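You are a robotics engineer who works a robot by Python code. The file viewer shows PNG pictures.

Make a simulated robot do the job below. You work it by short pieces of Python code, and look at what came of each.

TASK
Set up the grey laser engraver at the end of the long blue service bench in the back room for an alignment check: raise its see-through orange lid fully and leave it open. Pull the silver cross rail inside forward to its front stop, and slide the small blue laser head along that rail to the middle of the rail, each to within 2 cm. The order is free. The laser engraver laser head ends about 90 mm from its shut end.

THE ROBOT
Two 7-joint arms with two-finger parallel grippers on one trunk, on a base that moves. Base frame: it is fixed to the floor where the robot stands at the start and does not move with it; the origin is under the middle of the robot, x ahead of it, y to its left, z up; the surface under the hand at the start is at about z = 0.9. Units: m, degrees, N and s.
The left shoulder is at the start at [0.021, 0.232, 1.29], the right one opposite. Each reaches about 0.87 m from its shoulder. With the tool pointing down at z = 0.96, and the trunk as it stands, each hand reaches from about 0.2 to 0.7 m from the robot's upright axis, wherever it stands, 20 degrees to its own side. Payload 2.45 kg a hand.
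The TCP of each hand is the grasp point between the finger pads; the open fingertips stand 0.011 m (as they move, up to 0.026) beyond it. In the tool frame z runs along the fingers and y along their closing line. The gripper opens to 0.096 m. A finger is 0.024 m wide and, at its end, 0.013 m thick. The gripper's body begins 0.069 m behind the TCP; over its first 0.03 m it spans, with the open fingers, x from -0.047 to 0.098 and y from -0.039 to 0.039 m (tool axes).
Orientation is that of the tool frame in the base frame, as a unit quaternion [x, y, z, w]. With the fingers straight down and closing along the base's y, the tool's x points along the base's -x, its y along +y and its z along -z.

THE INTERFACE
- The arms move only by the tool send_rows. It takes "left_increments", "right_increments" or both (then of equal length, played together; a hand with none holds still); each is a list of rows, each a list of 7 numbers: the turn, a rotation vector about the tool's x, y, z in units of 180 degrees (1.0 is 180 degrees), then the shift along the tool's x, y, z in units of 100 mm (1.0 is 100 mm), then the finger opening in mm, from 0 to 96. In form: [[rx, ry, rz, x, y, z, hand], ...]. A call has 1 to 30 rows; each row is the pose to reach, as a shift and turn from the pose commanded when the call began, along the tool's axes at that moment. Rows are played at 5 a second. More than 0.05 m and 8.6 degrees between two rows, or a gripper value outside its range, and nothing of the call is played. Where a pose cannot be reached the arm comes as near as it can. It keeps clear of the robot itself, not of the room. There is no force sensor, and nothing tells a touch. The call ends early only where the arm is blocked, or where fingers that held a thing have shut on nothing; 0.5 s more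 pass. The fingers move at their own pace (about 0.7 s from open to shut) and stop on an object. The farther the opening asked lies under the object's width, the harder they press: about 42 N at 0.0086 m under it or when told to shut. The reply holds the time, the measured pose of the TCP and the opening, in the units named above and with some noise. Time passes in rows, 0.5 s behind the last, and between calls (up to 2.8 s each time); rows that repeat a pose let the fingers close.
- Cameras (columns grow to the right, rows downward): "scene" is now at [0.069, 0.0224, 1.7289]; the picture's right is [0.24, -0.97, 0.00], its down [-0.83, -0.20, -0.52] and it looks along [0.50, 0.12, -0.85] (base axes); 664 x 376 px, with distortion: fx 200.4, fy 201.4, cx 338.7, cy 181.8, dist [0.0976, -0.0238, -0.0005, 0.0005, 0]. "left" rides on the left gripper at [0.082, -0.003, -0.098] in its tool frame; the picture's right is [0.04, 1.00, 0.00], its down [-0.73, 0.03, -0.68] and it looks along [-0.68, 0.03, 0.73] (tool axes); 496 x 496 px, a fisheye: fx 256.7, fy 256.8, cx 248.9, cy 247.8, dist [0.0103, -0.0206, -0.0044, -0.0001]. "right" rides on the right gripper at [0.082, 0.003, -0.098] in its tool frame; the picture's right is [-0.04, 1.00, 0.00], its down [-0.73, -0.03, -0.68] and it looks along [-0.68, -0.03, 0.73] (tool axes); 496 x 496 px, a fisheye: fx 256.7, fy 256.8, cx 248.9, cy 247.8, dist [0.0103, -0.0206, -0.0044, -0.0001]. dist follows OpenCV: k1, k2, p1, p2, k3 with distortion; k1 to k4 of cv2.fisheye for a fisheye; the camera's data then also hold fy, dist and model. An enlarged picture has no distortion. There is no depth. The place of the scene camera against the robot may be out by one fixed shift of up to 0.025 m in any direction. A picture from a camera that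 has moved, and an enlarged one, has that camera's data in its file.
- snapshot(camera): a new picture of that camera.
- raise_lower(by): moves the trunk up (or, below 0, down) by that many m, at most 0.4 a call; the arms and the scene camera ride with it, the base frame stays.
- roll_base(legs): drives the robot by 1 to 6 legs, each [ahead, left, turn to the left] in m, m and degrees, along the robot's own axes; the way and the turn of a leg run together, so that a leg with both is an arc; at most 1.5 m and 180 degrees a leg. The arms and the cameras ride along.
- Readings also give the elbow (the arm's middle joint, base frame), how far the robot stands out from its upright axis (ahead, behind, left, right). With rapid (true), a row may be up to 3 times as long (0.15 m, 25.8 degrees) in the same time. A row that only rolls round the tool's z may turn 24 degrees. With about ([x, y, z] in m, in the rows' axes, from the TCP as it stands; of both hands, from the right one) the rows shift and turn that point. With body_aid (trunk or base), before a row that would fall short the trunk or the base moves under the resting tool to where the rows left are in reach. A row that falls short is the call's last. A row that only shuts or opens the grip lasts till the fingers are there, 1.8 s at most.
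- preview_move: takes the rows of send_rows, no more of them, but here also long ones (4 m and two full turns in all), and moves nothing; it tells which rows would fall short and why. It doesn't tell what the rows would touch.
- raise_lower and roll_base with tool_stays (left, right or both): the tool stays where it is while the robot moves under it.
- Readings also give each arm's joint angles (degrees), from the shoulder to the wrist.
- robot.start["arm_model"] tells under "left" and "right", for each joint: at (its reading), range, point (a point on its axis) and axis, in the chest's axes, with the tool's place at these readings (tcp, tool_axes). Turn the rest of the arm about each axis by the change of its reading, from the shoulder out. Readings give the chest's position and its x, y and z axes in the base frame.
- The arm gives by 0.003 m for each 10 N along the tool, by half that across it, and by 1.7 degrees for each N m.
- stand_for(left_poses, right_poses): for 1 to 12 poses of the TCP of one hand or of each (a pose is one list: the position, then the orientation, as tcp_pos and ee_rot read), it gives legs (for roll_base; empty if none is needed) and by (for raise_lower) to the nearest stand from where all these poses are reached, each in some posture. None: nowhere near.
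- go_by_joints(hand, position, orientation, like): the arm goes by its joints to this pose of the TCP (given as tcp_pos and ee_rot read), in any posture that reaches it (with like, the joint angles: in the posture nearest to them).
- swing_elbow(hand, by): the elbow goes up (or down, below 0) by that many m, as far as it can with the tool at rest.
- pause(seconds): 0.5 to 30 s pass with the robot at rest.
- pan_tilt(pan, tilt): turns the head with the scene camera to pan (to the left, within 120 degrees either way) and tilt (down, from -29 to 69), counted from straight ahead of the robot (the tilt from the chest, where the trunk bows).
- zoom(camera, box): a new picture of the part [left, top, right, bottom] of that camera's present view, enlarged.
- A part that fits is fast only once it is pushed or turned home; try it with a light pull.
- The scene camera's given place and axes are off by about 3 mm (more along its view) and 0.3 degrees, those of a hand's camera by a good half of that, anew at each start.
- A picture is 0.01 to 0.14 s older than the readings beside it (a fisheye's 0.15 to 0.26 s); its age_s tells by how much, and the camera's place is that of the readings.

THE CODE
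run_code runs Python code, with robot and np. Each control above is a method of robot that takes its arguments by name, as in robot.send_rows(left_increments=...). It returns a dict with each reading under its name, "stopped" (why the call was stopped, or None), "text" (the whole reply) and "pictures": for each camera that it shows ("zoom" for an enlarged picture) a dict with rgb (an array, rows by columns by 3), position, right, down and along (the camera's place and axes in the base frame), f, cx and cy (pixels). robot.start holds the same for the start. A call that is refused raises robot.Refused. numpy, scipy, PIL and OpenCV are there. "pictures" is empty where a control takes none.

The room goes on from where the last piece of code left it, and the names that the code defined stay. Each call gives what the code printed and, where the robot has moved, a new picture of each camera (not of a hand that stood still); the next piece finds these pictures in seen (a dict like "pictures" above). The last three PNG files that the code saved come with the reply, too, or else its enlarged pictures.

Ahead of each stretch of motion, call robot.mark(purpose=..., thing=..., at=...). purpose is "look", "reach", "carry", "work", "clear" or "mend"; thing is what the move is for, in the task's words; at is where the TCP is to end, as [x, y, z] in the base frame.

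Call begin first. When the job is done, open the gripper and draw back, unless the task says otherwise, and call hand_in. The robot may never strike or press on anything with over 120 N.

Request:
begin()

```text
The code runs in /workdir/runs/start0.
time: 0.0
left_tcp_pos: [0.3893, 0.3004, 1.4784]
left_ee_rot: [-0.001, 1.0, -0.001, 0.0]
left_grip_width: 0.096
left_joint angles: [-15.2, 143.2, 44.3, 80.9, 140.3, -109.2, 29.0]
left_elbow: [0.1179, 0.4204, 1.5593]
right_tcp_pos: [0.5209, -0.0353, 1.4121]
right_ee_rot: [-0.001, 1.0, -0.001, -0.001]
right_grip_width: 0.0958
right_joint angles: [126.3, 4.9, -95.1, 48.3, -60.9, 111.7, -132.5]
right_elbow: [0.3027, -0.2293, 1.4878]
trunk travel left (down, up): [-0.457, 0.11]
robot x, y, heading: [-0.0003, 0.0023, 0.3]
stands out: [0.575, 0.276, 0.505, 0.301]
chest position: [0.0057, 0.0018, 1.2895]
chest axes: [[1.0, 0.0, -0.0095], [0.0, 1.0, -0.0017], [0.0095, 0.0017, 1.0]]
head pan, tilt: [13.8, 58.5]
at 0 s; pictures: scene, right, left
```

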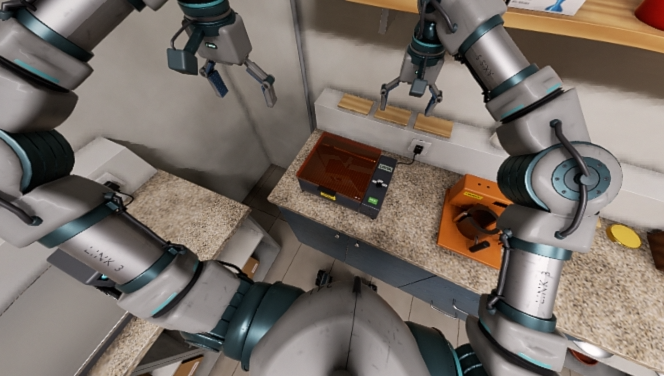

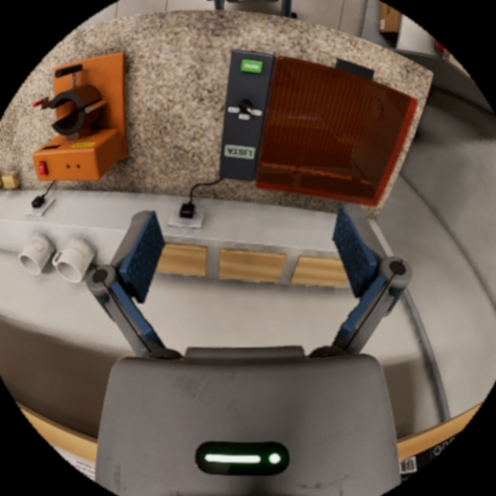

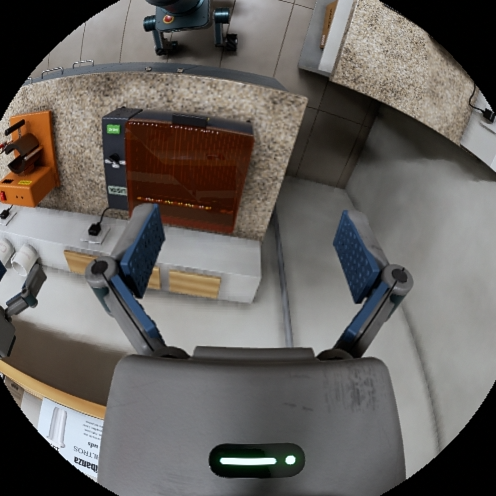

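```python
import json
print({k:v for k,v in robot.start.items() if k not in('pictures','text')})
for c,p in robot.start['pictures'].items():
    print(c,{k:v for k,v in p.items() if k!='rgb'})
z1=robot.zoom(camera='scene',box=[280,115,410,235])
z2=robot.zoom(camera='left',box=[90,90,270,250])
z3=robot.zoom(camera='right',box=[210,35,430,225])
for z in (z1,z2,z3):
    p=z['pictures']['zoom'];print({k:(v if k!='rgb' else v.shape) for k,v in p.items()})
```

```text
{'stopped': None, 'time': 0.0, 'left_tcp_pos': [0.3893, 0.3004, 1.4784], 'left_ee_rot': [-0.001, 1.0, -0.001, 0.0], 'left_grip_width': 0.096, 'left_joint angles': [-15.2, 143.2, 44.3, 80.9, 140.3, -109.2, 29.0], 'left_elbow': [0.1179, 0.4204, 1.5593], 'right_tcp_pos': [0.5209, -0.0353, 1.4121], 'right_ee_rot': [-0.001, 1.0, -0.001, -0.001], 'right_grip_width': 0.0958, 'right_joint angles': [126.3, 4.9, -95.1, 48.3, -60.9, 111.7, -132.5], 'right_elbow': [0.3027, -0.2293, 1.4878], 'trunk travel left (down, up)': [-0.457, 0.11], 'robot x, y, heading': [-0.0003, 0.0023, 0.3], 'stands out': [0.575, 0.276, 0.505, 0.301], 'chest position': [0.0057, 0.0018, 1.2895], 'chest axes': [[1.0, 0.0, -0.0095], [0.0, 1.0, -0.0017], [0.0095, 0.0017, 1.0]], 'head pan, tilt': [13.8, 58.5], 'arm_model': {'left': {'at': [-15.25, 143.18, 44.32, 80.87, 140.33, -109.15, 29.01], 'range': [[-66.0, 170.0], [-23.0, 147.0], [-147.0, 147.0], [2.0, 144.0], [-164.0, 164.0], [-115.0, 115.0], [-172.0, 172.0]], 'point': [[0.0154, 0.1592, 0.0015], [0.0154, 0.2302, 0.0016], [0.0368, 0.2917, 0.0813], [0.111, 0.4184, 0.2739], [0.1968, 0.3926, 0.3304], [0.374, 0.2941, 0.4032], [0.3747, 0.2942, 0.3482]], 'axis': [[0.0, -1.0, -0.0017], [0.9657, 0.0005, -0.2595], [-0.2078, -0.598, -0.7741], [0.5634, 0.5738, -0.5944], [-0.8224, 0.4577, -0.3378], [-0.4837, -0.8752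, -0.0082], [-0.0131, -0.0022, 0.9999]], 'slides': [False, False, False, False, False, False, False], 'tcp': [0.3767, 0.2945, 0.1966], 'tool_axes': [[-0.9999, -0.0013, -0.0131], [-0.0014, 1.0, 0.0022], [0.0131, 0.0022, -0.9999]]}, 'right': {'at': [126.33, 4.85, -95.14, 48.31, -60.91, 111.74, -132.48], 'range': [[-66.0, 170.0], [-23.0, 147.0], [-147.0, 147.0], [2.0, 144.0], [-164.0, 164.0], [-115.0, 115.0], [-172.0, 172.0]], 'point': [[0.0154, -0.1636, 0.001], [0.0154, -0.2346, 0.0008], [0.0978, -0.2434, 0.0619], [0.2939, -0.2338, 0.2038], [0.3727, -0.1864, 0.2561], [0.5069, -0.0391, 0.3379], [0.5076, -0.0389, 0.2829]], 'axis': [[0.0, -1.0, -0.0017], [0.5953, 0.0014, -0.8035], [0.8006, -0.0856, 0.5931], [-0.5869, 0.0879, 0.8049], [0.6229, 0.6841, 0.3795], [-0.7374, 0.6754, -0.0073], [0.012, 0.0024, -0.9999]], 'slides': [False, False, False, False, False, False, False], 'tcp': [0.5094, -0.0386, 0.1313], 'tool_axes': [[-0.9999, 0.0002, -0.012], [0.0001, 1.0, 0.0024], [0.012, 0.0024, -0.9999]]}}}
scene {'position': array([0.069 , 0.0224, 1.7289]), 'right': array([ 2.392e-01, -9.710e-01,  8.000e-04]), 'down': array([-0.8297, -0.2048, -0.5193]), 'along': array([ 0.5044,  0.1235, -0.8546]), 'f': 200.4, 'cx': 338.7, 'cy': 181.8, 'fy': 201.4, 'dist': array([ 0.0976, -0.0238, -0.0005,  0.0005,  0.    ]), 'model': 'radial', 'age_s': 0.02}
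right {'position': array([ 0.4396, -0.0297,  1.5105]), 'right': array([ 3.980e-02,  9.992e-01, -8.000e-04]), 'down': array([ 0.7337, -0.0287,  0.6788]), 'along': array([ 0.6784, -0.0277, -0.7342]), 'f': 256.7, 'cx': 248.9, 'cy': 247.8, 'fy': 256.8, 'dist': array([ 0.0103, -0.0206, -0.0044, -0.0001]), 'model': 'fisheye', 'age_s': 0.246}
left {'position': array([0.308 , 0.297 , 1.5757]), 'right': array([-0.0417,  0.9991, -0.001 ]), 'down': array([0.7338, 0.0313, 0.6785]), 'along': array([ 0.678 ,  0.0275, -0.7345]), 'f': 256.7, 'cx': 248.9, 'cy': 247.8, 'fy': 256.8, 'dist': array([ 0.0103, -0.0206, -0.0044, -0.0001]), 'model': 'fisheye', 'age_s': 0.256}
{'position': array([0.069 , 0.0224, 1.7289]), 'right': array([ 2.392e-01, -9.710e-01,  8.000e-04]), 'down': array([-0.8297, -0.2048, -0.5193]), 'along': array([ 0.5044,  0.1235, -0.8546]), 'f': 638.1, 'cx': 312.4, 'cy': 209.2, 'age_s': 0.02, 'rgb': (377, 664, 3)}
{'position': array([0.308 , 0.297 , 1.5757]), 'right': array([-0.0417,  0.9991, -0.001 ]), 'down': array([0.7338, 0.0313, 0.6785]), 'along': array([ 0.678 ,  0.0275, -0.7345]), 'f': 522.6, 'cx': 446.5, 'cy': 466.9, 'age_s': 0.256, 'rgb': (496, 496, 3)}
{'position': array([ 0.4396, -0.0297,  1.5105]), 'right': array([ 3.980e-02,  9.992e-01, -8.000e-04]), 'down': array([ 0.7337, -0.0287,  0.6788]), 'along': array([ 0.6784, -0.0277, -0.7342]), 'f': 211.3, 'cx': 42.7, 'cy': 452.9, 'age_s': 0.246, 'rgb': (496, 496, 3)}
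at 0 s; pictures: 002_zoom.png, 003_zoom.png, 004_zoom.png
```

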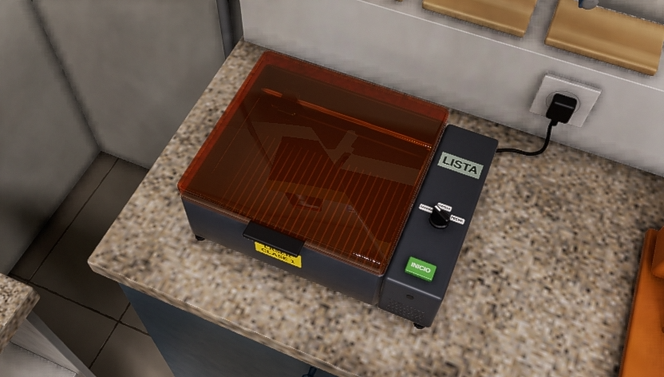

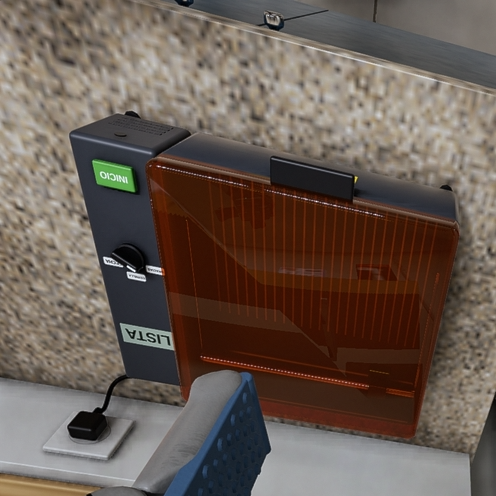

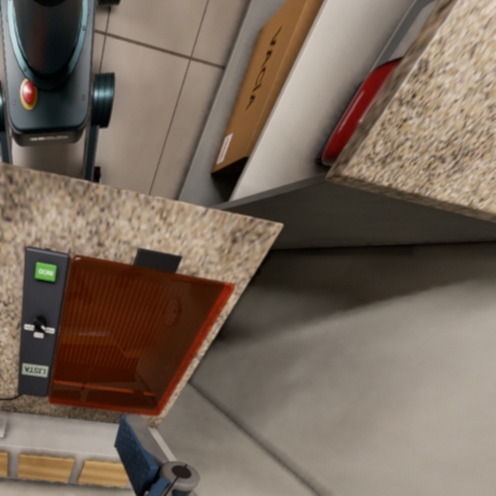

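```python
import cv2
from PIL import Image
from scipy.spatial.transform import Rotation as R
def ray(p,uv):
    u,v=uv
    f=p['f'];fy=p.get('fy',f)
    if 'dist' in p and p.get('model'):
        K=np.array([[f,0,p['cx']],[0,fy,p['cy']],[0,0,1.]])
        pt=np.array([[[u,v]]],float)
        if p['model']=='fisheye': x,y=cv2.fisheye.undistortPoints(pt,K,np.array(p['dist'],float))[0,0]
        else: x,y=cv2.undistortPoints(pt,K,np.array(p['dist'],float))[0,0]
    else: x=(u-p['cx'])/f;y=(v-p['cy'])/fy
    d=x*np.array(p['right'])+y*np.array(p['down'])+np.array(p['along'])
    return np.array(p['position']),d/np.linalg.norm(d)
def tri(*obs):
    A=np.zeros((3,3));b=np.zeros(3);rs=[ray(p,uv) for p,uv in obs]
    for o,d in rs:
        M=np.eye(3)-np.outer(d,d);A+=M;b+=M@o
    X=np.linalg.solve(A,b)
    return X.round(4),[round(float(np.linalg.norm(np.cross(X-o,d))),4) for o,d in rs]
def onz(p,uv,z):
    o,d=ray(p,uv);return (o+d*(z-o[2])/d[2]).round(4)
def proj(p,X):
    d=np.array(X,float)-p['position'];c=np.array([d@p['right'],d@p['down'],d@p['along']])
    f=p['f'];fy=p.get('fy',f)
    if 'dist' in p and p.get('model'):
        K=np.array([[f,0,p['cx']],[0,fy,p['cy']],[0,0,1.]])
        if p['model']=='fisheye': return cv2.fisheye.projectPoints(c.reshape(1,1,3),np.zeros(3),np.zeros(3),K,np.array(p['dist'],float))[0].ravel()
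        return cv2.projectPoints(c.reshape(1,1,3),np.zeros(3),np.zeros(3),K,np.array(p['dist'],float))[0].ravel()
    return np.array([p['cx']+f*c[0]/c[2],p['cy']+fy*c[1]/c[2]])
def zm(cam,box): return robot.zoom(camera=cam,box=box)['pictures']['zoom']
def show(p,name,s=2,crop=None,gam=1.0):
    a=p['rgb']
    if gam!=1.0:a=(255*(a/255.)**gam).astype(np.uint8)
    im=Image.fromarray(a)
    if crop: im=im.crop(crop)
    im.resize((int(im.width*s),int(im.height*s)),Image.LANCZOS).save(name)
S0=zm('scene',[290,125,400,222]);L0=zm('left',[98,98,262,245]);R0=zm('right',[220,48,425,212])
show(S0,'a.png',2,gam=.7);show(L0,'b.png',2,gam=.7);show(R0,'c.png',2,gam=.7)
```

```text
at 0 s; pictures: a.png, b.png, c.png
```

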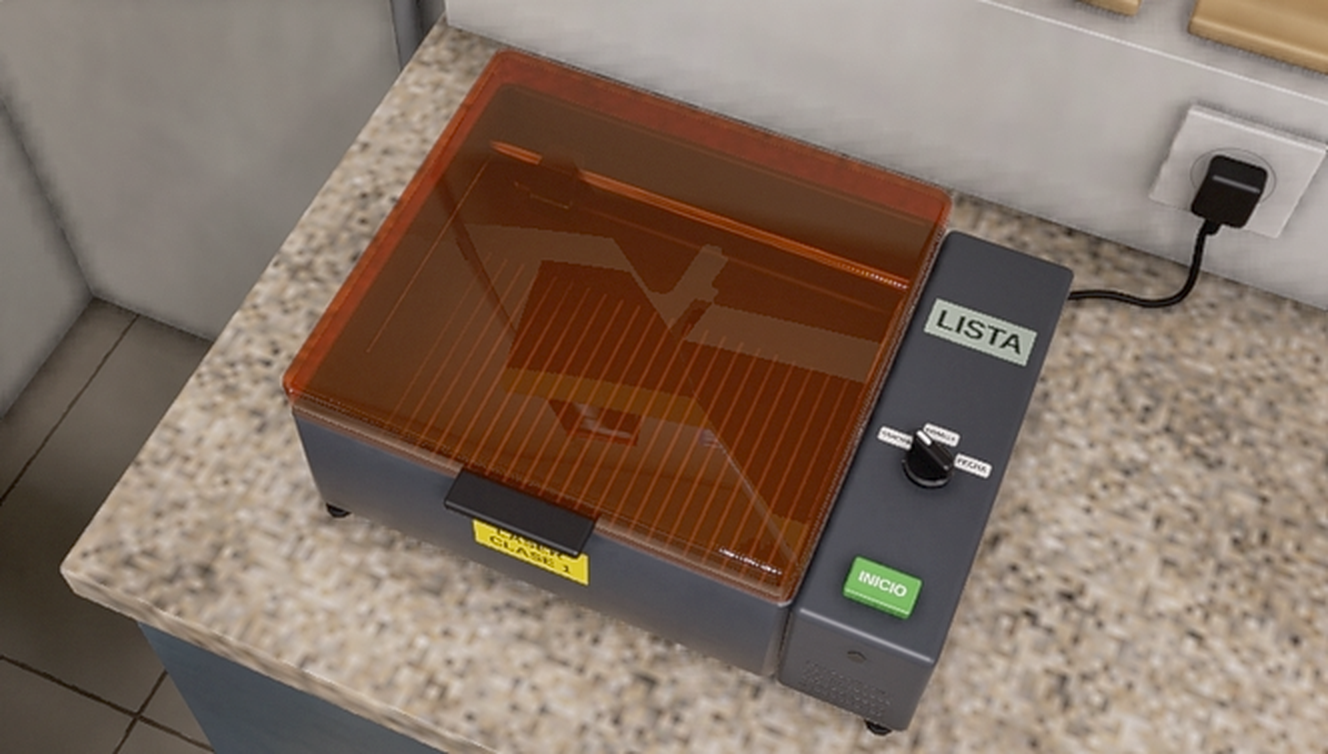

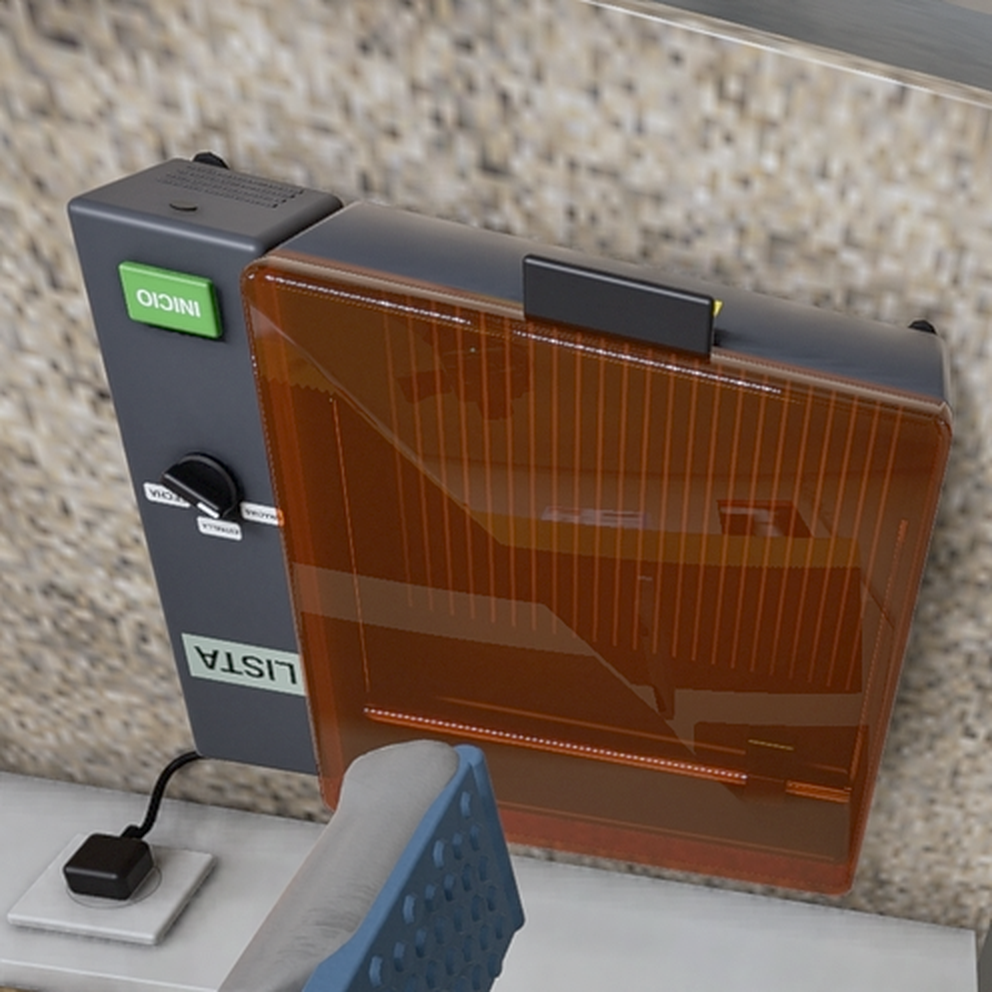

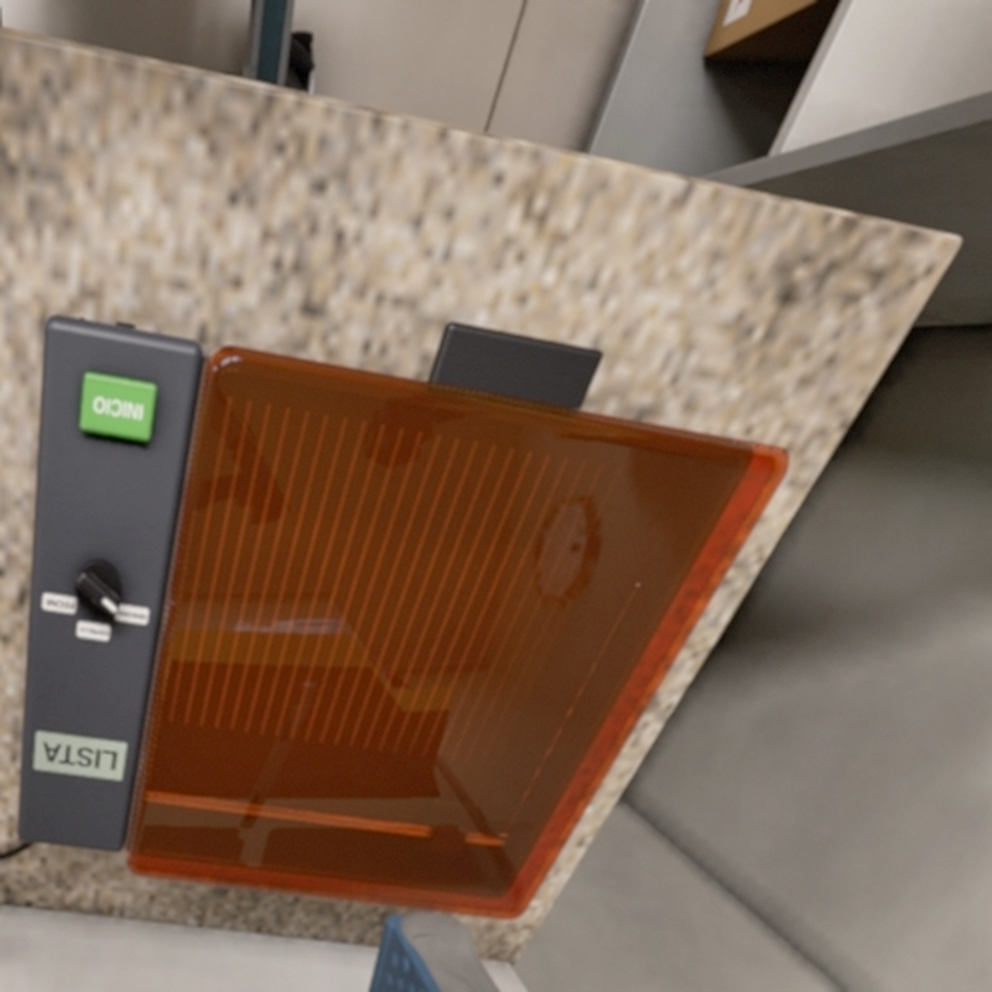

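```python
h=lambda u,v:((u+.5)/2-.5,(v+.5)/2-.5)
pts={'tab FR top':((579,550),(525,256),(448,324)),
'tab FL top':((444,499),(714,297),(603,351)),
'tab BR':((596,513),(524,314),None),
'tab BL':((463,467),(711,356),None),
'btn c':((883,585),(168,303),(118,407)),
'LISTA FR':((1026,366),(194,677),None),
'LISTA FRb':((1026,366),(182,633),(35,731)),
'LISTA BR':((1036,333),(194,678),(33,769)),
'LISTA FL':((923,331),None,(127,742)),
'lid FL':((284,382),(952,425),(789,452)),
'lid FR':((796,590),(243,272),(215,349)),
'lid BL':((499,49),(850,896),(521,917)),
'lid BR':((951,191),(325,806),(127,872)),
'panel FR':((935,661),(68,205),(47,318)),
'panel BR':((1074,268),(198,755),(19,843)),
'bench FL':((61,570),None,(962,237)),
'foot FL':((338,512),(922,326),None),
'foot FR':((878,728),(208,158),None),
'rail R':((905,286),(366,711),(146,797)),
'rail L':((493,146),(850,797),(504,841)),
}
for k,v in pts.items():
    ob=[(p,h(*uv)) for p,uv in zip((S0,L0,R0),v) if uv]
    print(k,tri(*ob), tri(*ob[1:]) if len(ob)==3 else '')
```

```text
tab FR top (array([0.4342, 0.1329, 1.0003]), [0.0044, 0.0033, 0.0033]) (array([0.4351, 0.1338, 1.0086]), [0.0005, 0.0005])
tab FL top (array([0.4468, 0.2115, 1.0001]), [0.0053, 0.003, 0.0041]) (array([0.4475, 0.212 , 1.0086]), [0.0003, 0.0003])
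tab BR (array([0.459 , 0.1269, 0.9946]), [0.0028, 0.0028]) 
tab BL (array([0.4761, 0.2066, 0.9823]), [0.0031, 0.0031]) 
btn c (array([ 0.4586, -0.0276,  0.9928]), [0.0063, 0.0063, 0.002]) (array([ 0.4598, -0.0254,  1.0052]), [0.0011, 0.0011])
LISTA FR (array([ 0.6428, -0.092 ,  0.9732]), [0.018, 0.018]) 
LISTA FRb (array([ 0.6251, -0.0886,  0.9809]), [0.0082, 0.0066, 0.0021]) (array([ 0.624 , -0.0865,  0.9929]), [0.001, 0.001])
LISTA BR (array([ 0.6519, -0.0925,  0.9799]), [0.0093, 0.0076, 0.002]) (array([ 0.6506, -0.0906,  0.9923]), [0.0016, 0.0016])
LISTA FL (array([ 0.6482, -0.0256,  0.951 ]), [0.0011, 0.0011]) 
lid FL (array([0.4902, 0.3163, 1.0134]), [0.0069, 0.0043, 0.0045]) (array([0.4904, 0.3164, 1.0219]), [0.0013, 0.0013])
lid FR (array([0.4388, 0.018 , 1.009 ]), [0.0081, 0.0082, 0.0041]) (array([0.4407, 0.0211, 1.0256]), [0.0018, 0.0018])
lid BL (array([0.7668, 0.2713, 1.0134]), [0.0105, 0.0063, 0.0053]) (array([0.7651, 0.2709, 1.0239]), [0.0009, 0.0009])
lid BR (array([ 0.716 , -0.0275,  1.0131]), [0.0079, 0.0048, 0.0037]) (array([ 0.7153, -0.0275,  1.021 ]), [0.0004, 0.0004])
panel FR (array([ 0.4246, -0.0609,  0.9852]), [0.005, 0.0055, 0.0008]) (array([ 0.4261, -0.0589,  0.9951]), [0.0017, 0.0017])
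panel BR (array([ 0.7062, -0.1098,  0.9791]), [0.0095, 0.0059, 0.0045]) (array([ 0.7046, -0.1079,  0.9907]), [0.0007, 0.0007])
bench FL (array([0.4064, 0.4541, 0.8781]), [0.0059, 0.0059]) 
foot FL (array([0.4922, 0.3045, 0.8581]), [0.0026, 0.0026]) 
foot FR (array([ 0.4241, -0.0473,  0.8813]), [0.0046, 0.0046]) 
rail R (array([ 0.683 , -0.0128,  0.9602]), [0.009, 0.0064, 0.0039]) (array([ 0.6811, -0.0116,  0.9731]), [0.0, 0.0])
rail L (array([0.7329, 0.269 , 0.958 ]), [0.009, 0.006, 0.0045]) (array([0.7308, 0.2683, 0.9693]), [0.0012, 0.0012])
at 0 s; pictures: none, as the robot has not moved
```

```python
from scipy.optimize import least_squares
keys=[k for k,v in pts.items() if all(v)]
def shifted(p,s):
    q=dict(p);q['position']=np.array(p['position'])+s;return q
def res(s):
    r=[]
    for k in keys:
        ob=[(p,h(*uv)) for p,uv in zip((shifted(S0,s),L0,R0),pts[k])]
        rs=[ray(*o) for o in ob]
        A=sum(np.eye(3)-np.outer(d,d) for o,d in rs);b=sum((np.eye(3)-np.outer(d,d))@o for o,d in rs)
        X=np.linalg.solve(A,b)
        for o,d in rs:r+=list(np.cross(X-o,d))
    return np.array(r)
so=least_squares(res,np.zeros(3));SS=so.x;print(SS,np.sqrt(np.mean(so.fun**2)))
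for k,v in pts.items():
    ob=[(p,h(*uv)) for p,uv in zip((shifted(S0,SS),L0,R0),v) if uv]
    print(k,tri(*ob))
a=zm('scene',[300,0,664,206]);show(a,'a.png',2)
b=zm('left',[0,280,216,496]);show(b,'b.png',1.5)
T0=zm('scene',[305,178,350,210]);show(T0,'c.png',2,gam=.6)
```

```text
[0.00068297 0.0007929  0.02250693] 0.0008259604421842387
tab FR top (array([0.4354, 0.1335, 1.0104]), [0.0012, 0.0009, 0.0009])
tab FL top (array([0.4478, 0.2116, 1.0104]), [0.0012, 0.0009, 0.0008])
tab BR (array([0.4577, 0.13  , 1.0132]), [0.0012, 0.0012])
tab BL (array([0.4723, 0.2084, 1.0068]), [0.0004, 0.0004])
btn c (array([ 0.4597, -0.0262,  1.0028]), [0.001, 0.0017, 0.001])
LISTA FR (array([ 0.6462, -0.0914,  0.9805]), [0.0111, 0.0111])
LISTA FRb (array([ 0.6239, -0.0865,  0.9929]), [0.0002, 0.001, 0.001])
LISTA BR (array([ 0.6504, -0.0903,  0.9919]), [0.001, 0.0019, 0.0014])
LISTA FL (array([ 0.6316, -0.0247,  0.9963]), [0.0003, 0.0003])
lid FL (array([0.4906, 0.3158, 1.0238]), [0.0012, 0.0011, 0.0019])
lid FR (array([0.4402, 0.0192, 1.0186]), [0.0033, 0.0039, 0.0023])
lid BL (array([0.7651, 0.2708, 1.0238]), [0.0001, 0.0009, 0.0008])
lid BR (array([ 0.7136, -0.0258,  1.0252]), [0.0022, 0.0015, 0.0016])
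panel FR (array([ 0.4262, -0.0595,  0.9944]), [0.0006, 0.0018, 0.0017])
panel BR (array([ 0.7043, -0.1076,  0.991 ]), [0.0005, 0.0006, 0.0008])
bench FL (array([0.4094, 0.4569, 0.8839]), [0.0005, 0.0005])
foot FL (array([0.4856, 0.303 , 0.8915]), [0.0003, 0.0003])
foot FR (array([ 0.4262, -0.0455,  0.8904]), [0.0004, 0.0004])
rail R (array([ 0.6809, -0.0112,  0.9729]), [0.001, 0.0005, 0.0005])
rail L (array([0.7307, 0.2683, 0.9699]), [0.0005, 0.0009, 0.0014])
at 0 s; pictures: a.png, b.png, c.png
```

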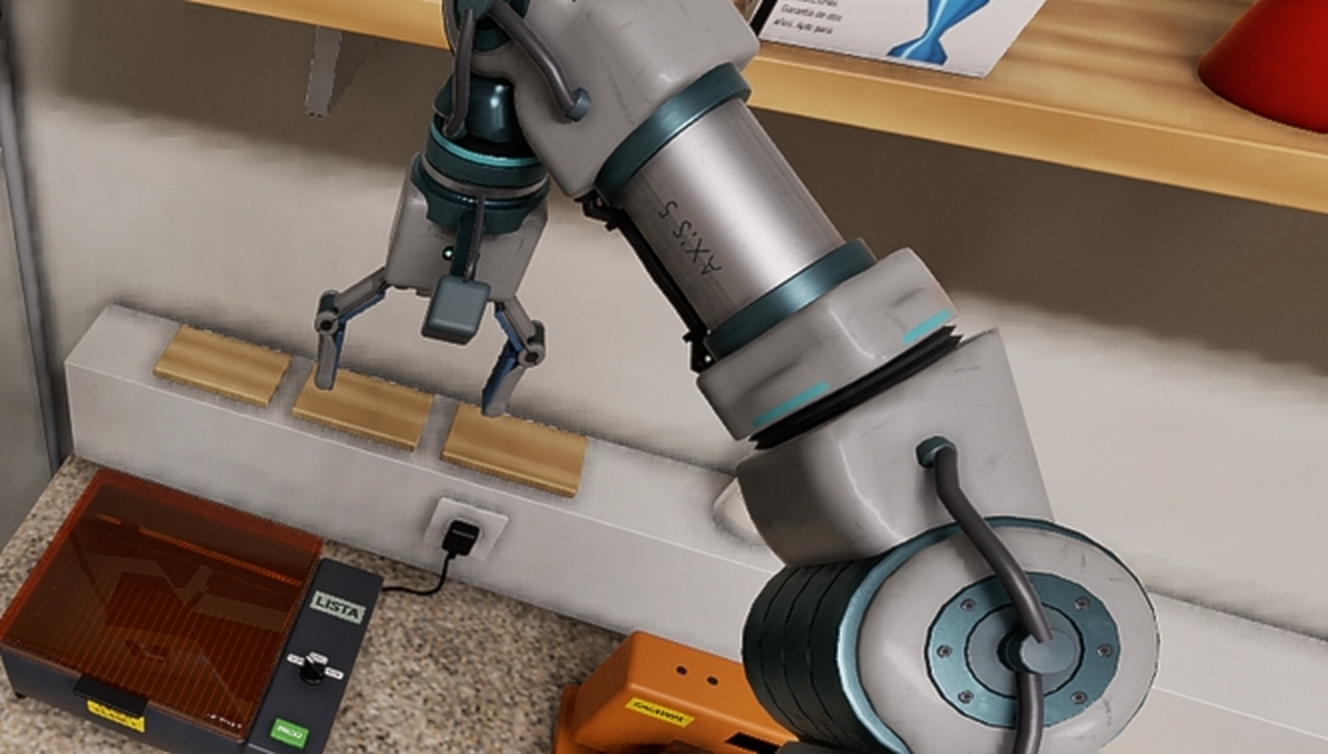

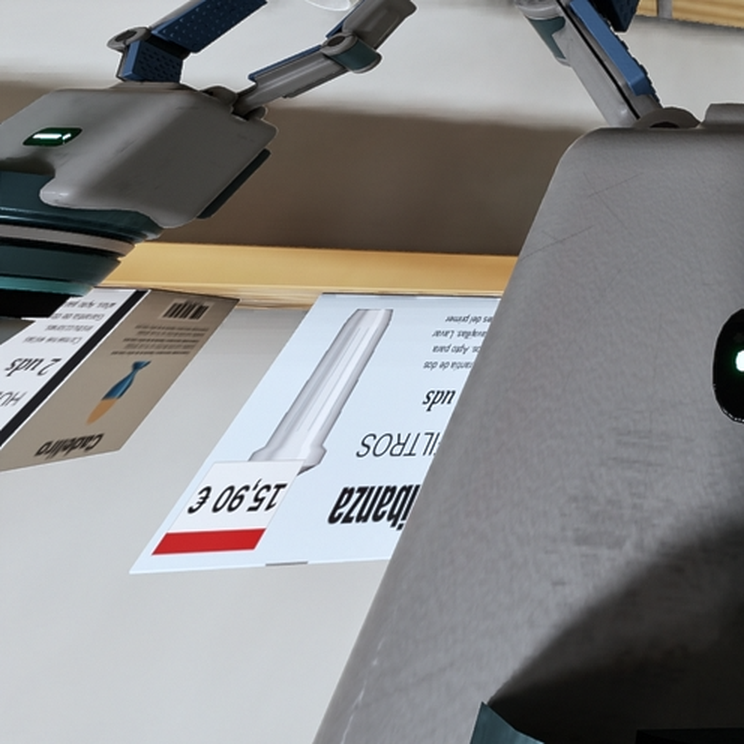

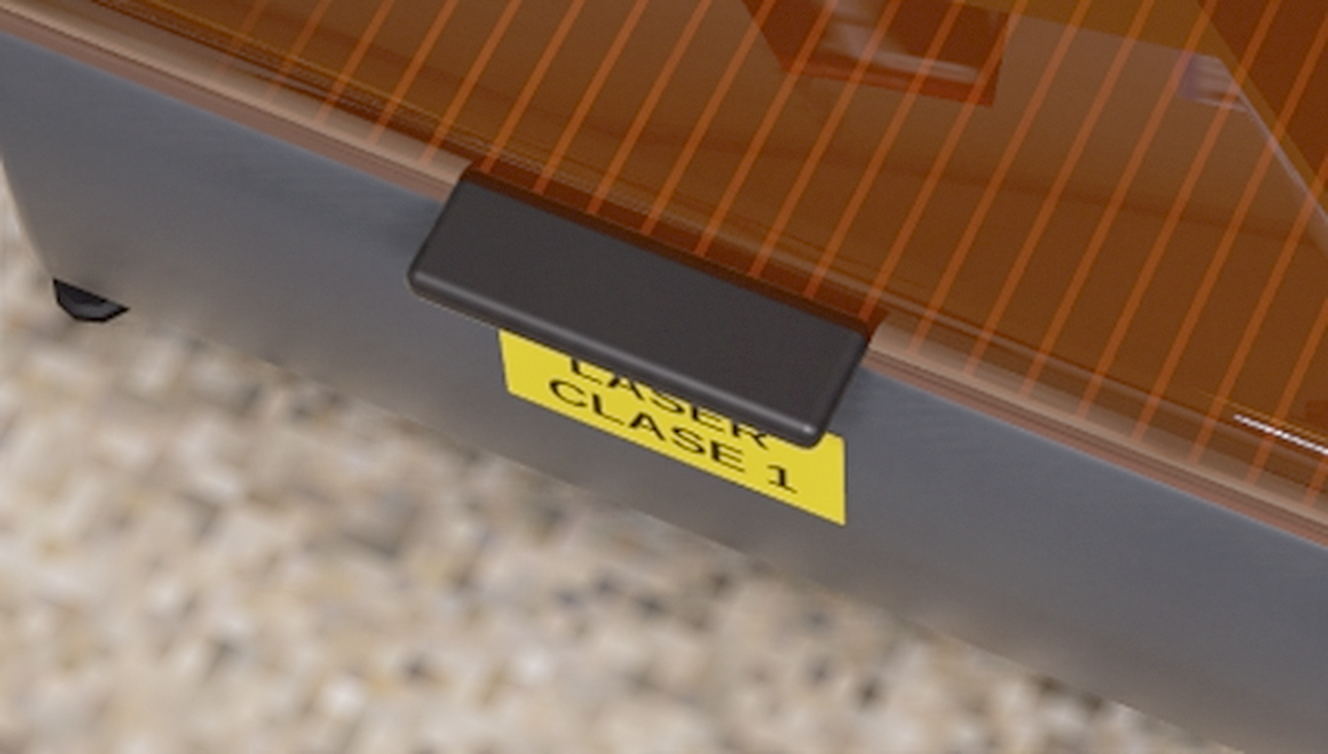

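```python
A=shifted(a,SS)
def plane(p,uv1,uv2):
    o,d1=ray(p,uv1);_,d2=ray(p,uv2);n=np.cross(d1,d2);n/=np.linalg.norm(n);return n,n@o
def line2(P1,P2,y):
    M=np.array([P1[0],P2[0],[0,1,0]]);return np.linalg.solve(M,[P1[1],P2[1],y]).round(3)
g=lambda u,v:(u/1.5,v/1.5)
P1=plane(A,h(190,3),h(1327,213));P2=plane(b,g(140,242),g(515,256))
print('shelf low front edge',line2(P1,P2,0),line2(P1,P2,.3))
Ls=robot.start['pictures']['left'];Rs=robot.start['pictures']['right']
print('ledge top front left',tri((A,h(65,364)),(Ls,(261,276))))
print('ledge top back left',tri((A,h(109,305)),(Ls,(253,303))))
print('ledge bottom front left',tri((A,h(75,455)),(Ls,(260,241))))
c=zm('left',[200,160,360,340]);show(c,'a.png',2)
d=zm('scene',[230,0,420,190]);show(d,'b.png',2)
e=zm('left',[190,180,250,240]);show(e,'c.png',2,gam=.5)
```

```text
shelf low front edge [0.724 0.    1.518] [0.777 0.3   1.518]
ledge top front left (array([0.9029, 0.3582, 1.0594]), [0.0017, 0.0017])
ledge top back left (array([1.0666, 0.3428, 1.0443]), [0.0002, 0.0002])
ledge bottom front left (array([0.9046, 0.3603, 0.8932]), [0.0008, 0.0008])
at 0 s; pictures: a.png, b.png, c.png
```

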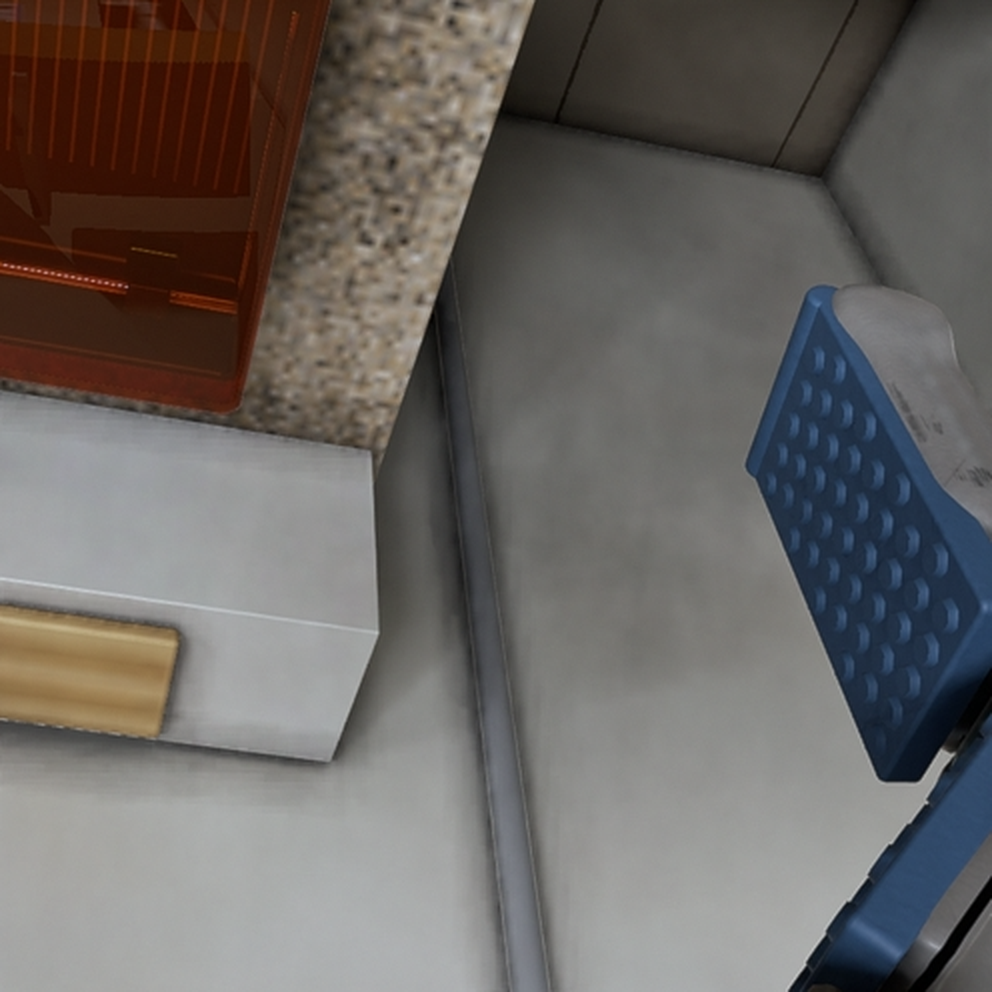

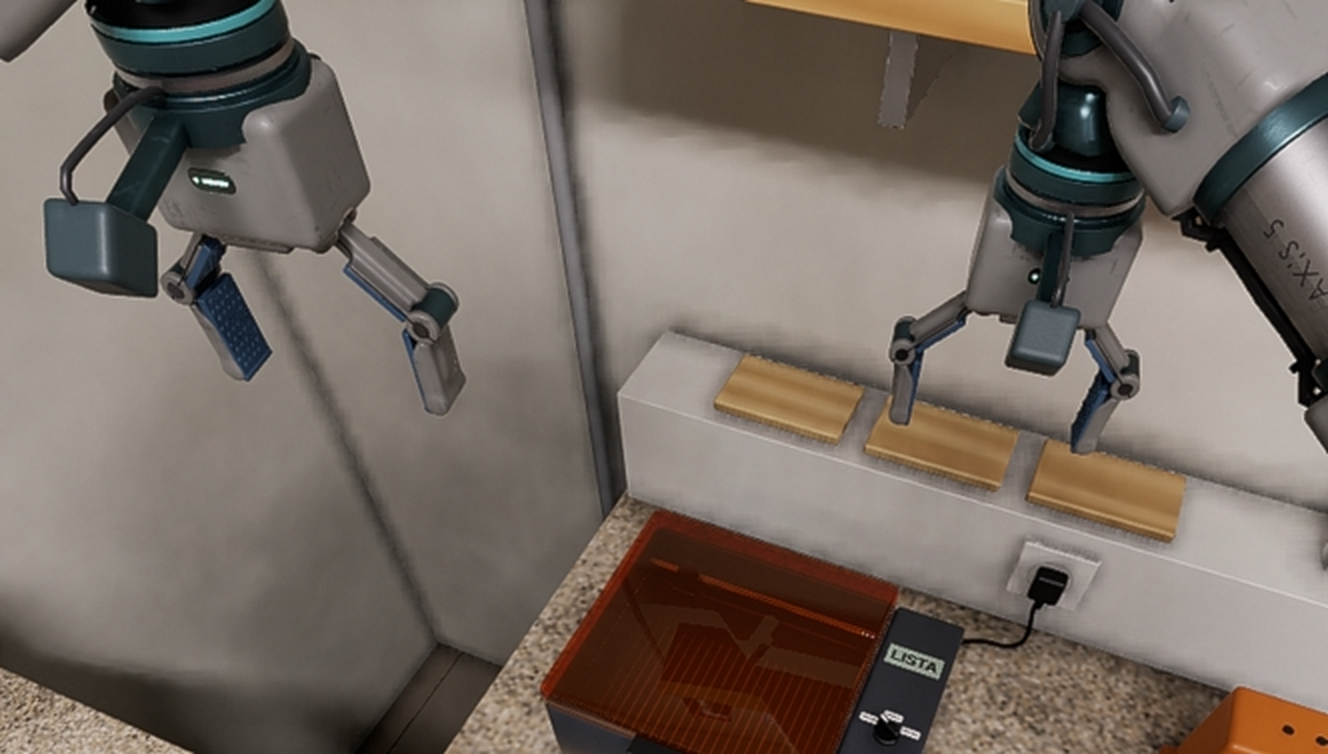

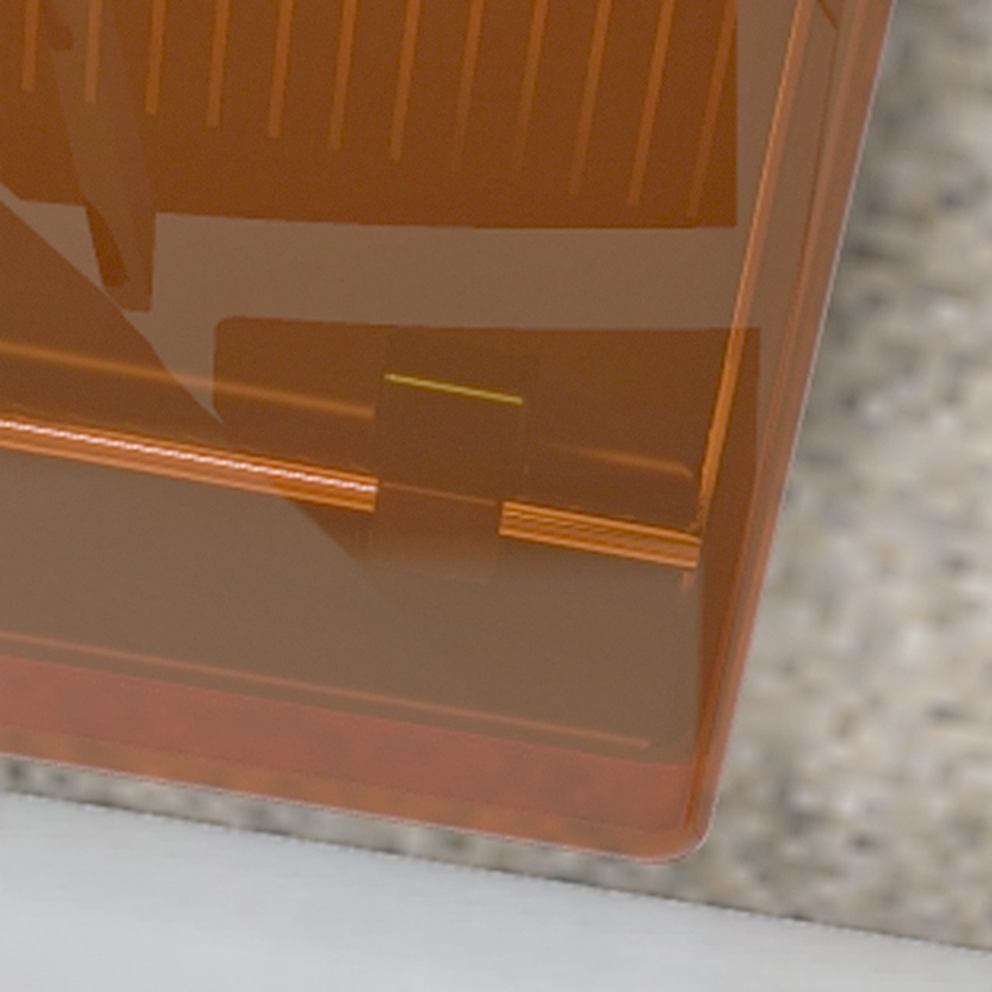

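```python
yaw=np.radians(-9.5)
U=np.array([np.cos(yaw),np.sin(yaw),0]);V=np.array([-np.sin(yaw),np.cos(yaw),0]);Z=np.array([0,0,1.])
W=lambda u,v,z:u*U+v*V+z*Z
uvz=lambda X:np.array([np.dot(X,U),np.dot(X,V),X[2]]).round(4)
def tr(*o):
    X,e=tri(*o);return uvz(X),e
def ori(pitch,roll=0):
    a=np.radians(pitch);z=np.cos(a)*U-np.sin(a)*Z;y=V;x=np.cross(y,z)
    return R.from_matrix(np.c_[x,y,z])*R.from_euler('z',roll,degrees=True)
cmd={s:(np.array(robot.start[s+'_tcp_pos']),R.from_quat(robot.start[s+'_ee_rot']),96.) for s in('left','right')}
def rows(side,path):
    p0,r0,_=cmd[side]
    return [list(map(float,list((r0.inv()*r).as_rotvec()/np.pi)+list(r0.inv().apply(p-p0)*10)+[g])) for p,r,g in path]
def ease(n):
    t=np.arange(1,n+1)/n;return t*t*(3-2*t)
def seg(a,b,n,via=None):
    out=[];rv=(a[1].inv()*b[1]).as_rotvec()
    for s in ease(n):
        p=a[0]*(1-s)+b[0]*s if via is None else (1-s)**2*a[0]+2*s*(1-s)*via+s*s*b[0]
        out.append((p,a[1]*R.from_rotvec(rv*s),a[2]+(b[2]-a[2])*s))
    return out
def play(side,path,**kw):
    global last
    r=robot.send_rows(**{side+'_increments':rows(side,path)},**kw);last=r
    cmd[side]=path[-1]
    m=np.array(r[side+'_tcp_pos'])
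    print('stopped',r['stopped'],'tcp',uvz(m),'err',uvz(m-path[-1][0]),'rot err',np.degrees((path[-1][1].inv()*R.from_quat(r[side+'_ee_rot'])).as_rotvec()).round(2),'grip',r[side+'_grip_width'],'q',r[side+'_joint angles'],'elbow',r[side+'_elbow'],'chest',r['chest position'])
    if r['stopped']:print(r['text'])
    return r
for k,v in pts.items():
    ob=[(p,h(*uv)) for p,uv in zip((shifted(S0,SS),L0,R0),v) if uv]
    print(k,tr(*ob))
print('casters',onz(Ls,(163,52),0.03),onz(Ls,(232,48),0.03))
HG=np.array([.709,.995]);PV=np.array([.413,1.007]);VT=.243
def arc(th,pitch,g=77.,HG=HG,PV=PV):
    a=np.radians(th);d=PV-HG
    u=HG[0]+d[0]*np.cos(a)+d[1]*np.sin(a);z=HG[1]-d[0]*np.sin(a)+d[1]*np.cos(a)
    r=ori(pitch);return (W(u,VT,z)-r.apply([0,0,.008]),r,g)
g0=arc(0,25,96.);pre=(g0[0]-g0[1].apply([0,0,.045]),g0[1],96.)
path=seg(cmd['left'],pre,16)+[g0]+[arc(t,25+t*.08) for t in range(10,120,10)]
r=robot.preview_move(left_increments=rows('left',path));print(r['text'])
```

```text
tab FR top (array([0.4074, 0.2035, 1.0104]), [0.0012, 0.0009, 0.0009])
tab FL top (array([0.4067, 0.2826, 1.0104]), [0.0012, 0.0009, 0.0008])
tab BR (array([0.43  , 0.2038, 1.0132]), [0.0012, 0.0012])
tab BL (array([0.4314, 0.2835, 1.0068]), [0.0004, 0.0004])
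btn c (array([0.4577, 0.05  , 1.0028]), [0.001, 0.0017, 0.001])
LISTA FR (array([0.6524, 0.0165, 0.9805]), [0.0111, 0.0111])
LISTA FRb (array([0.6296, 0.0177, 0.9929]), [0.0002, 0.001, 0.001])
LISTA BR (array([0.6564, 0.0183, 0.9919]), [0.001, 0.0019, 0.0014])
LISTA FL (array([0.627 , 0.0799, 0.9963]), [0.0003, 0.0003])
lid FL (array([0.4317, 0.3924, 1.0238]), [0.0012, 0.0011, 0.0019])
lid FR (array([0.431 , 0.0916, 1.0186]), [0.0033, 0.0039, 0.0023])
lid BL (array([0.7099, 0.3934, 1.0238]), [0.0001, 0.0009, 0.0008])
lid BR (array([0.7081, 0.0923, 1.0252]), [0.0022, 0.0015, 0.0016])
panel FR (array([0.4302, 0.0117, 0.9944]), [0.0006, 0.0018, 0.0017])
panel BR (array([0.7124, 0.0101, 0.991 ]), [0.0005, 0.0006, 0.0008])
bench FL (array([0.3284, 0.5182, 0.8839]), [0.0005, 0.0005])
foot FL (array([0.4289, 0.379 , 0.8915]), [0.0003, 0.0003])
foot FR (array([0.4279, 0.0255, 0.8904]), [0.0004, 0.0004])
rail R (array([0.6734, 0.1013, 0.9729]), [0.001, 0.0005, 0.0005])
rail L (array([0.6764, 0.3852, 0.9699]), [0.0005, 0.0009, 0.0014])
casters [ 0.2563 -0.1909  0.03  ] [0.2577 0.2011 0.03  ]
left hand would fall short: row 9, 10, 11, 12, 13, 14, 15, 16, 17, 18, 19, 20, 25, 26, 27, 28 (row 9: joint 4 at its end (1 is at the shoulder); short by 0.003 m and 1.0 degrees; the last pose is in reach with the trunk moved by 0.05 m; with body_aid the robot looks for a place from which the rows are in reach)
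at 0 s; pictures: scene
```

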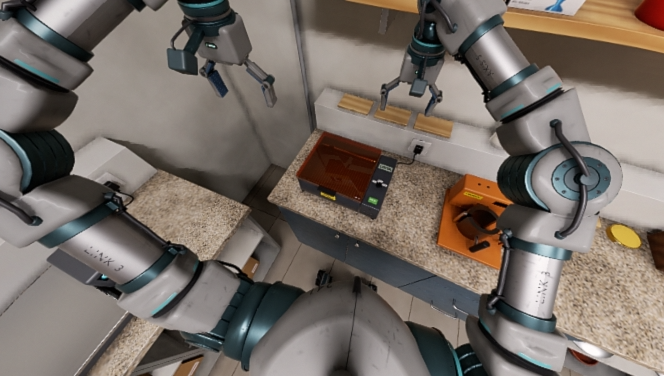

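```python
AM=robot.start['arm_model']
CH=(np.array(robot.start['chest position']),np.array(robot.start['chest axes']).T)
def fk(side,q,ch=None):
    ch=ch or CH;m=AM[side];Rm=np.eye(3);t=np.zeros(3);js=[]
    for i in range(7):
        p=np.array(m['point'][i]);ax=np.array(m['axis'][i]);ax=ax/np.linalg.norm(ax)
        js.append(Rm@p+t)
        Ri=cv2.Rodrigues(ax*np.radians(q[i]-m['at'][i]))[0]
        t=t+Rm@(p-Ri@p);Rm=Rm@Ri
    P=ch[0]+ch[1]@(Rm@np.array(m['tcp'])+t);Q=ch[1]@Rm@np.array(m['tool_axes']).T
    return P,Q,[ch[0]+ch[1]@j for j in js]
def ik(side,p,r,q0,ch=None,w=2e-5):
    rg=np.array(AM[side]['range']);M=r.as_matrix()
    def f(q):
        P,Q,_=fk(side,q,ch);return np.r_[P-p,.2*cv2.Rodrigues(M.T@Q)[0].ravel(),w*(q-q0)]
    s=least_squares(f,np.clip(q0,rg[:,0]+2.1,rg[:,1]-2.1),bounds=(rg[:,0]+2,rg[:,1]-2),max_nfev=60)
    return s.x,np.linalg.norm(s.fun[:6])
print(fk('left',robot.start['left_joint angles'])[:2])
rng=np.random.default_rng(0)
np.set_printoptions(suppress=True,linewidth=160)
for side in('left','right'):
  rg=np.array(AM[side]['range'])
  for nm,ps in(('pre',pre),('end',arc(105,30))):
    print(side,nm);S=[]
    for i in range(16):
        q,e=ik(side,ps[0],ps[1],rng.uniform(rg[:,0],rg[:,1]))
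        if e<.002:S.append((q,fk(side,q)[2][3]))
    for q,el in sorted(S,key=lambda s:s[1][2]):print(q.round(0),el.round(2))
```

```text
(array([0.38395801, 0.2967358 , 1.48217233]), array([[-1.00002519, -0.00124115,  0.00344009],
       [-0.00117906,  1.00000191,  0.002058  ],
       [-0.00343963,  0.00207193, -1.00002676]]))
left pre
left end
[ 78.  -7.  -4.  43.   3. -61.   0.] [0.36 0.19 1.25]
[  80.    0.  -25.   43. -161.   59. -170.] [0.36 0.22 1.26]
[ 81.   2. -31.  43.  23. -59.  12.] [0.36 0.23 1.26]
[ 82. -21.  35.  43. 154.  58. 163.] [0.35 0.13 1.27]
[ 83.   5. -42.  43.  31. -57.  17.] [0.36 0.24 1.27]
[ 85.   7. -46.  43.  35. -56.  19.] [0.36 0.25 1.28]
[ 85.   7. -48.  43.  36. -55.  20.] [0.36 0.25 1.28]
[116. -21. 145.  43.  73.  26. 143.] [0.33 0.13 1.41]
[116. -21. 145.  43.  73.  26. 142.] [0.33 0.13 1.41]
right pre
[  24.  -21.  -72.   89.  131.  100. -113.] [ 0.15 -0.08  1.01]
[  24.  -21.  -72.   89.  131.  100. -113.] [ 0.15 -0.08  1.01]
[  24.  -21.  -72.   89.  131.  100. -113.] [ 0.15 -0.08  1.01]
[  24.  -21.  -72.   89.  -49. -100.   67.] [ 0.15 -0.08  1.01]
[  30.  -19.  -76.   89.  -42. -104.   72.] [ 0.18 -0.09  1.02]
[  46.  -17.  -88.   89.  -22. -113.   86.] [ 0.25 -0.1   1.07]
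[  46.  -17.  -88.   89.  -22. -113.   86.] [ 0.25 -0.1   1.07]
[  74.  -21. -109.   89.   20. -113.  118.] [ 0.32 -0.08  1.2 ]
[  74.  -21. -109.   89.   20. -113.  118.] [ 0.32 -0.08  1.2 ]
[  74.  -21. -109.   89.   20. -113.  118.] [ 0.32 -0.08  1.2 ]
[  74.  -21. -109.   89. -160.  113.  -62.] [ 0.32 -0.08  1.2 ]
[  74.  -21. -109.   89. -160.  113.  -62.] [ 0.32 -0.08  1.2 ]
right end
at 0 s; pictures: none, as the robot has not moved
```

```python
q0=np.array(robot.start['left_joint angles'])
def sols(side,ps,n=6,ch=None):
    rg=np.array(AM[side]['range']);S=[]
    for i in range(n):
        q,e=ik(side,ps[0],ps[1],rng.uniform(rg[:,0],rg[:,1]) if i else np.array(robot.start[side+'_joint angles']),ch)
        if e<.002:S.append(q)
    return S
for pitch in(35,45,55,65):
    g0=arc(0,pitch,96.);pre=(g0[0]-g0[1].apply([0,0,.045]),g0[1],96.)
    print(pitch)
    for q in sols('left',pre,8):print('  ',q.round(0),fk('left',q)[2][3].round(2))
    path=seg(cmd['left'],pre,16)+[g0]+[arc(t,pitch+(25-pitch)*t/110) for t in range(10,120,10)]
    r=robot.preview_move(left_increments=rows('left',path));print(r['text'])
```

```text
35
left hand would fall short: row 10, 11, 12, 13, 14, 15, 16, 17, 18, 26, 27, 28 (row 10: joint 4 at its end (1 is at the shoulder); short by 0.008 m and 1.0 degrees; another posture of the arm reaches the last pose; with body_aid the robot looks for a place from which the rows are in reach)
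45
left hand would fall short: row 12, 13, 14, 26, 27, 28 (row 12: joint 4 at its end (1 is at the shoulder); short by 0.011 m and 1.0 degrees; another posture of the arm reaches the last pose; with body_aid the robot looks for a place from which the rows are in reach)
55
   [-64. 133.  45. 139.  42. -59.  99.] [0.26 0.47 1.38]
   [ -52.  144.   31.  139. -142.   50.  -67.] [0.27 0.42 1.44]
   [ 42.  50. -52. 139.  37. -93.  59.] [0.19 0.48 1.12]
   [ 115.   47. -134.  139. -138.   60.  -82.] [0.26 0.47 1.38]
left hand would fall short: row 25, 26, 27, 28 (row 25: joint 1, 2 at its end (1 is at the shoulder); short by 0.008 m and 0.0 degrees; another posture of the arm reaches the last pose; with body_aid the robot looks for a place from which the rows are in reach)
65
   [-64. 134.  51. 132.  62. -58.  84.] [0.26 0.46 1.38]
   [  41.   42.  -43.  132.   46. -104.   52.] [0.21 0.45 1.1 ]
   [  40.   41.  -41.  132. -135.  105. -129.] [0.21 0.44 1.09]
   [  36.   37.  -36.  132.   42. -109.   47.] [0.21 0.42 1.07]
   [ 123.   41. -138.  132. -118.   51.  -91.] [0.26 0.44 1.42]
   [-51. 145.  34. 132.  62. -44.  94.] [0.26 0.41 1.45]
left hand would fall short: row 25, 26, 27, 28 (row 25: joint 1, 2 at its end (1 is at the shoulder); short by 0.017 m and 1.0 degrees; another posture of the arm reaches the last pose; with body_aid the robot looks for a place from which the rows are in reach)
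at 0 s; pictures: scene
```

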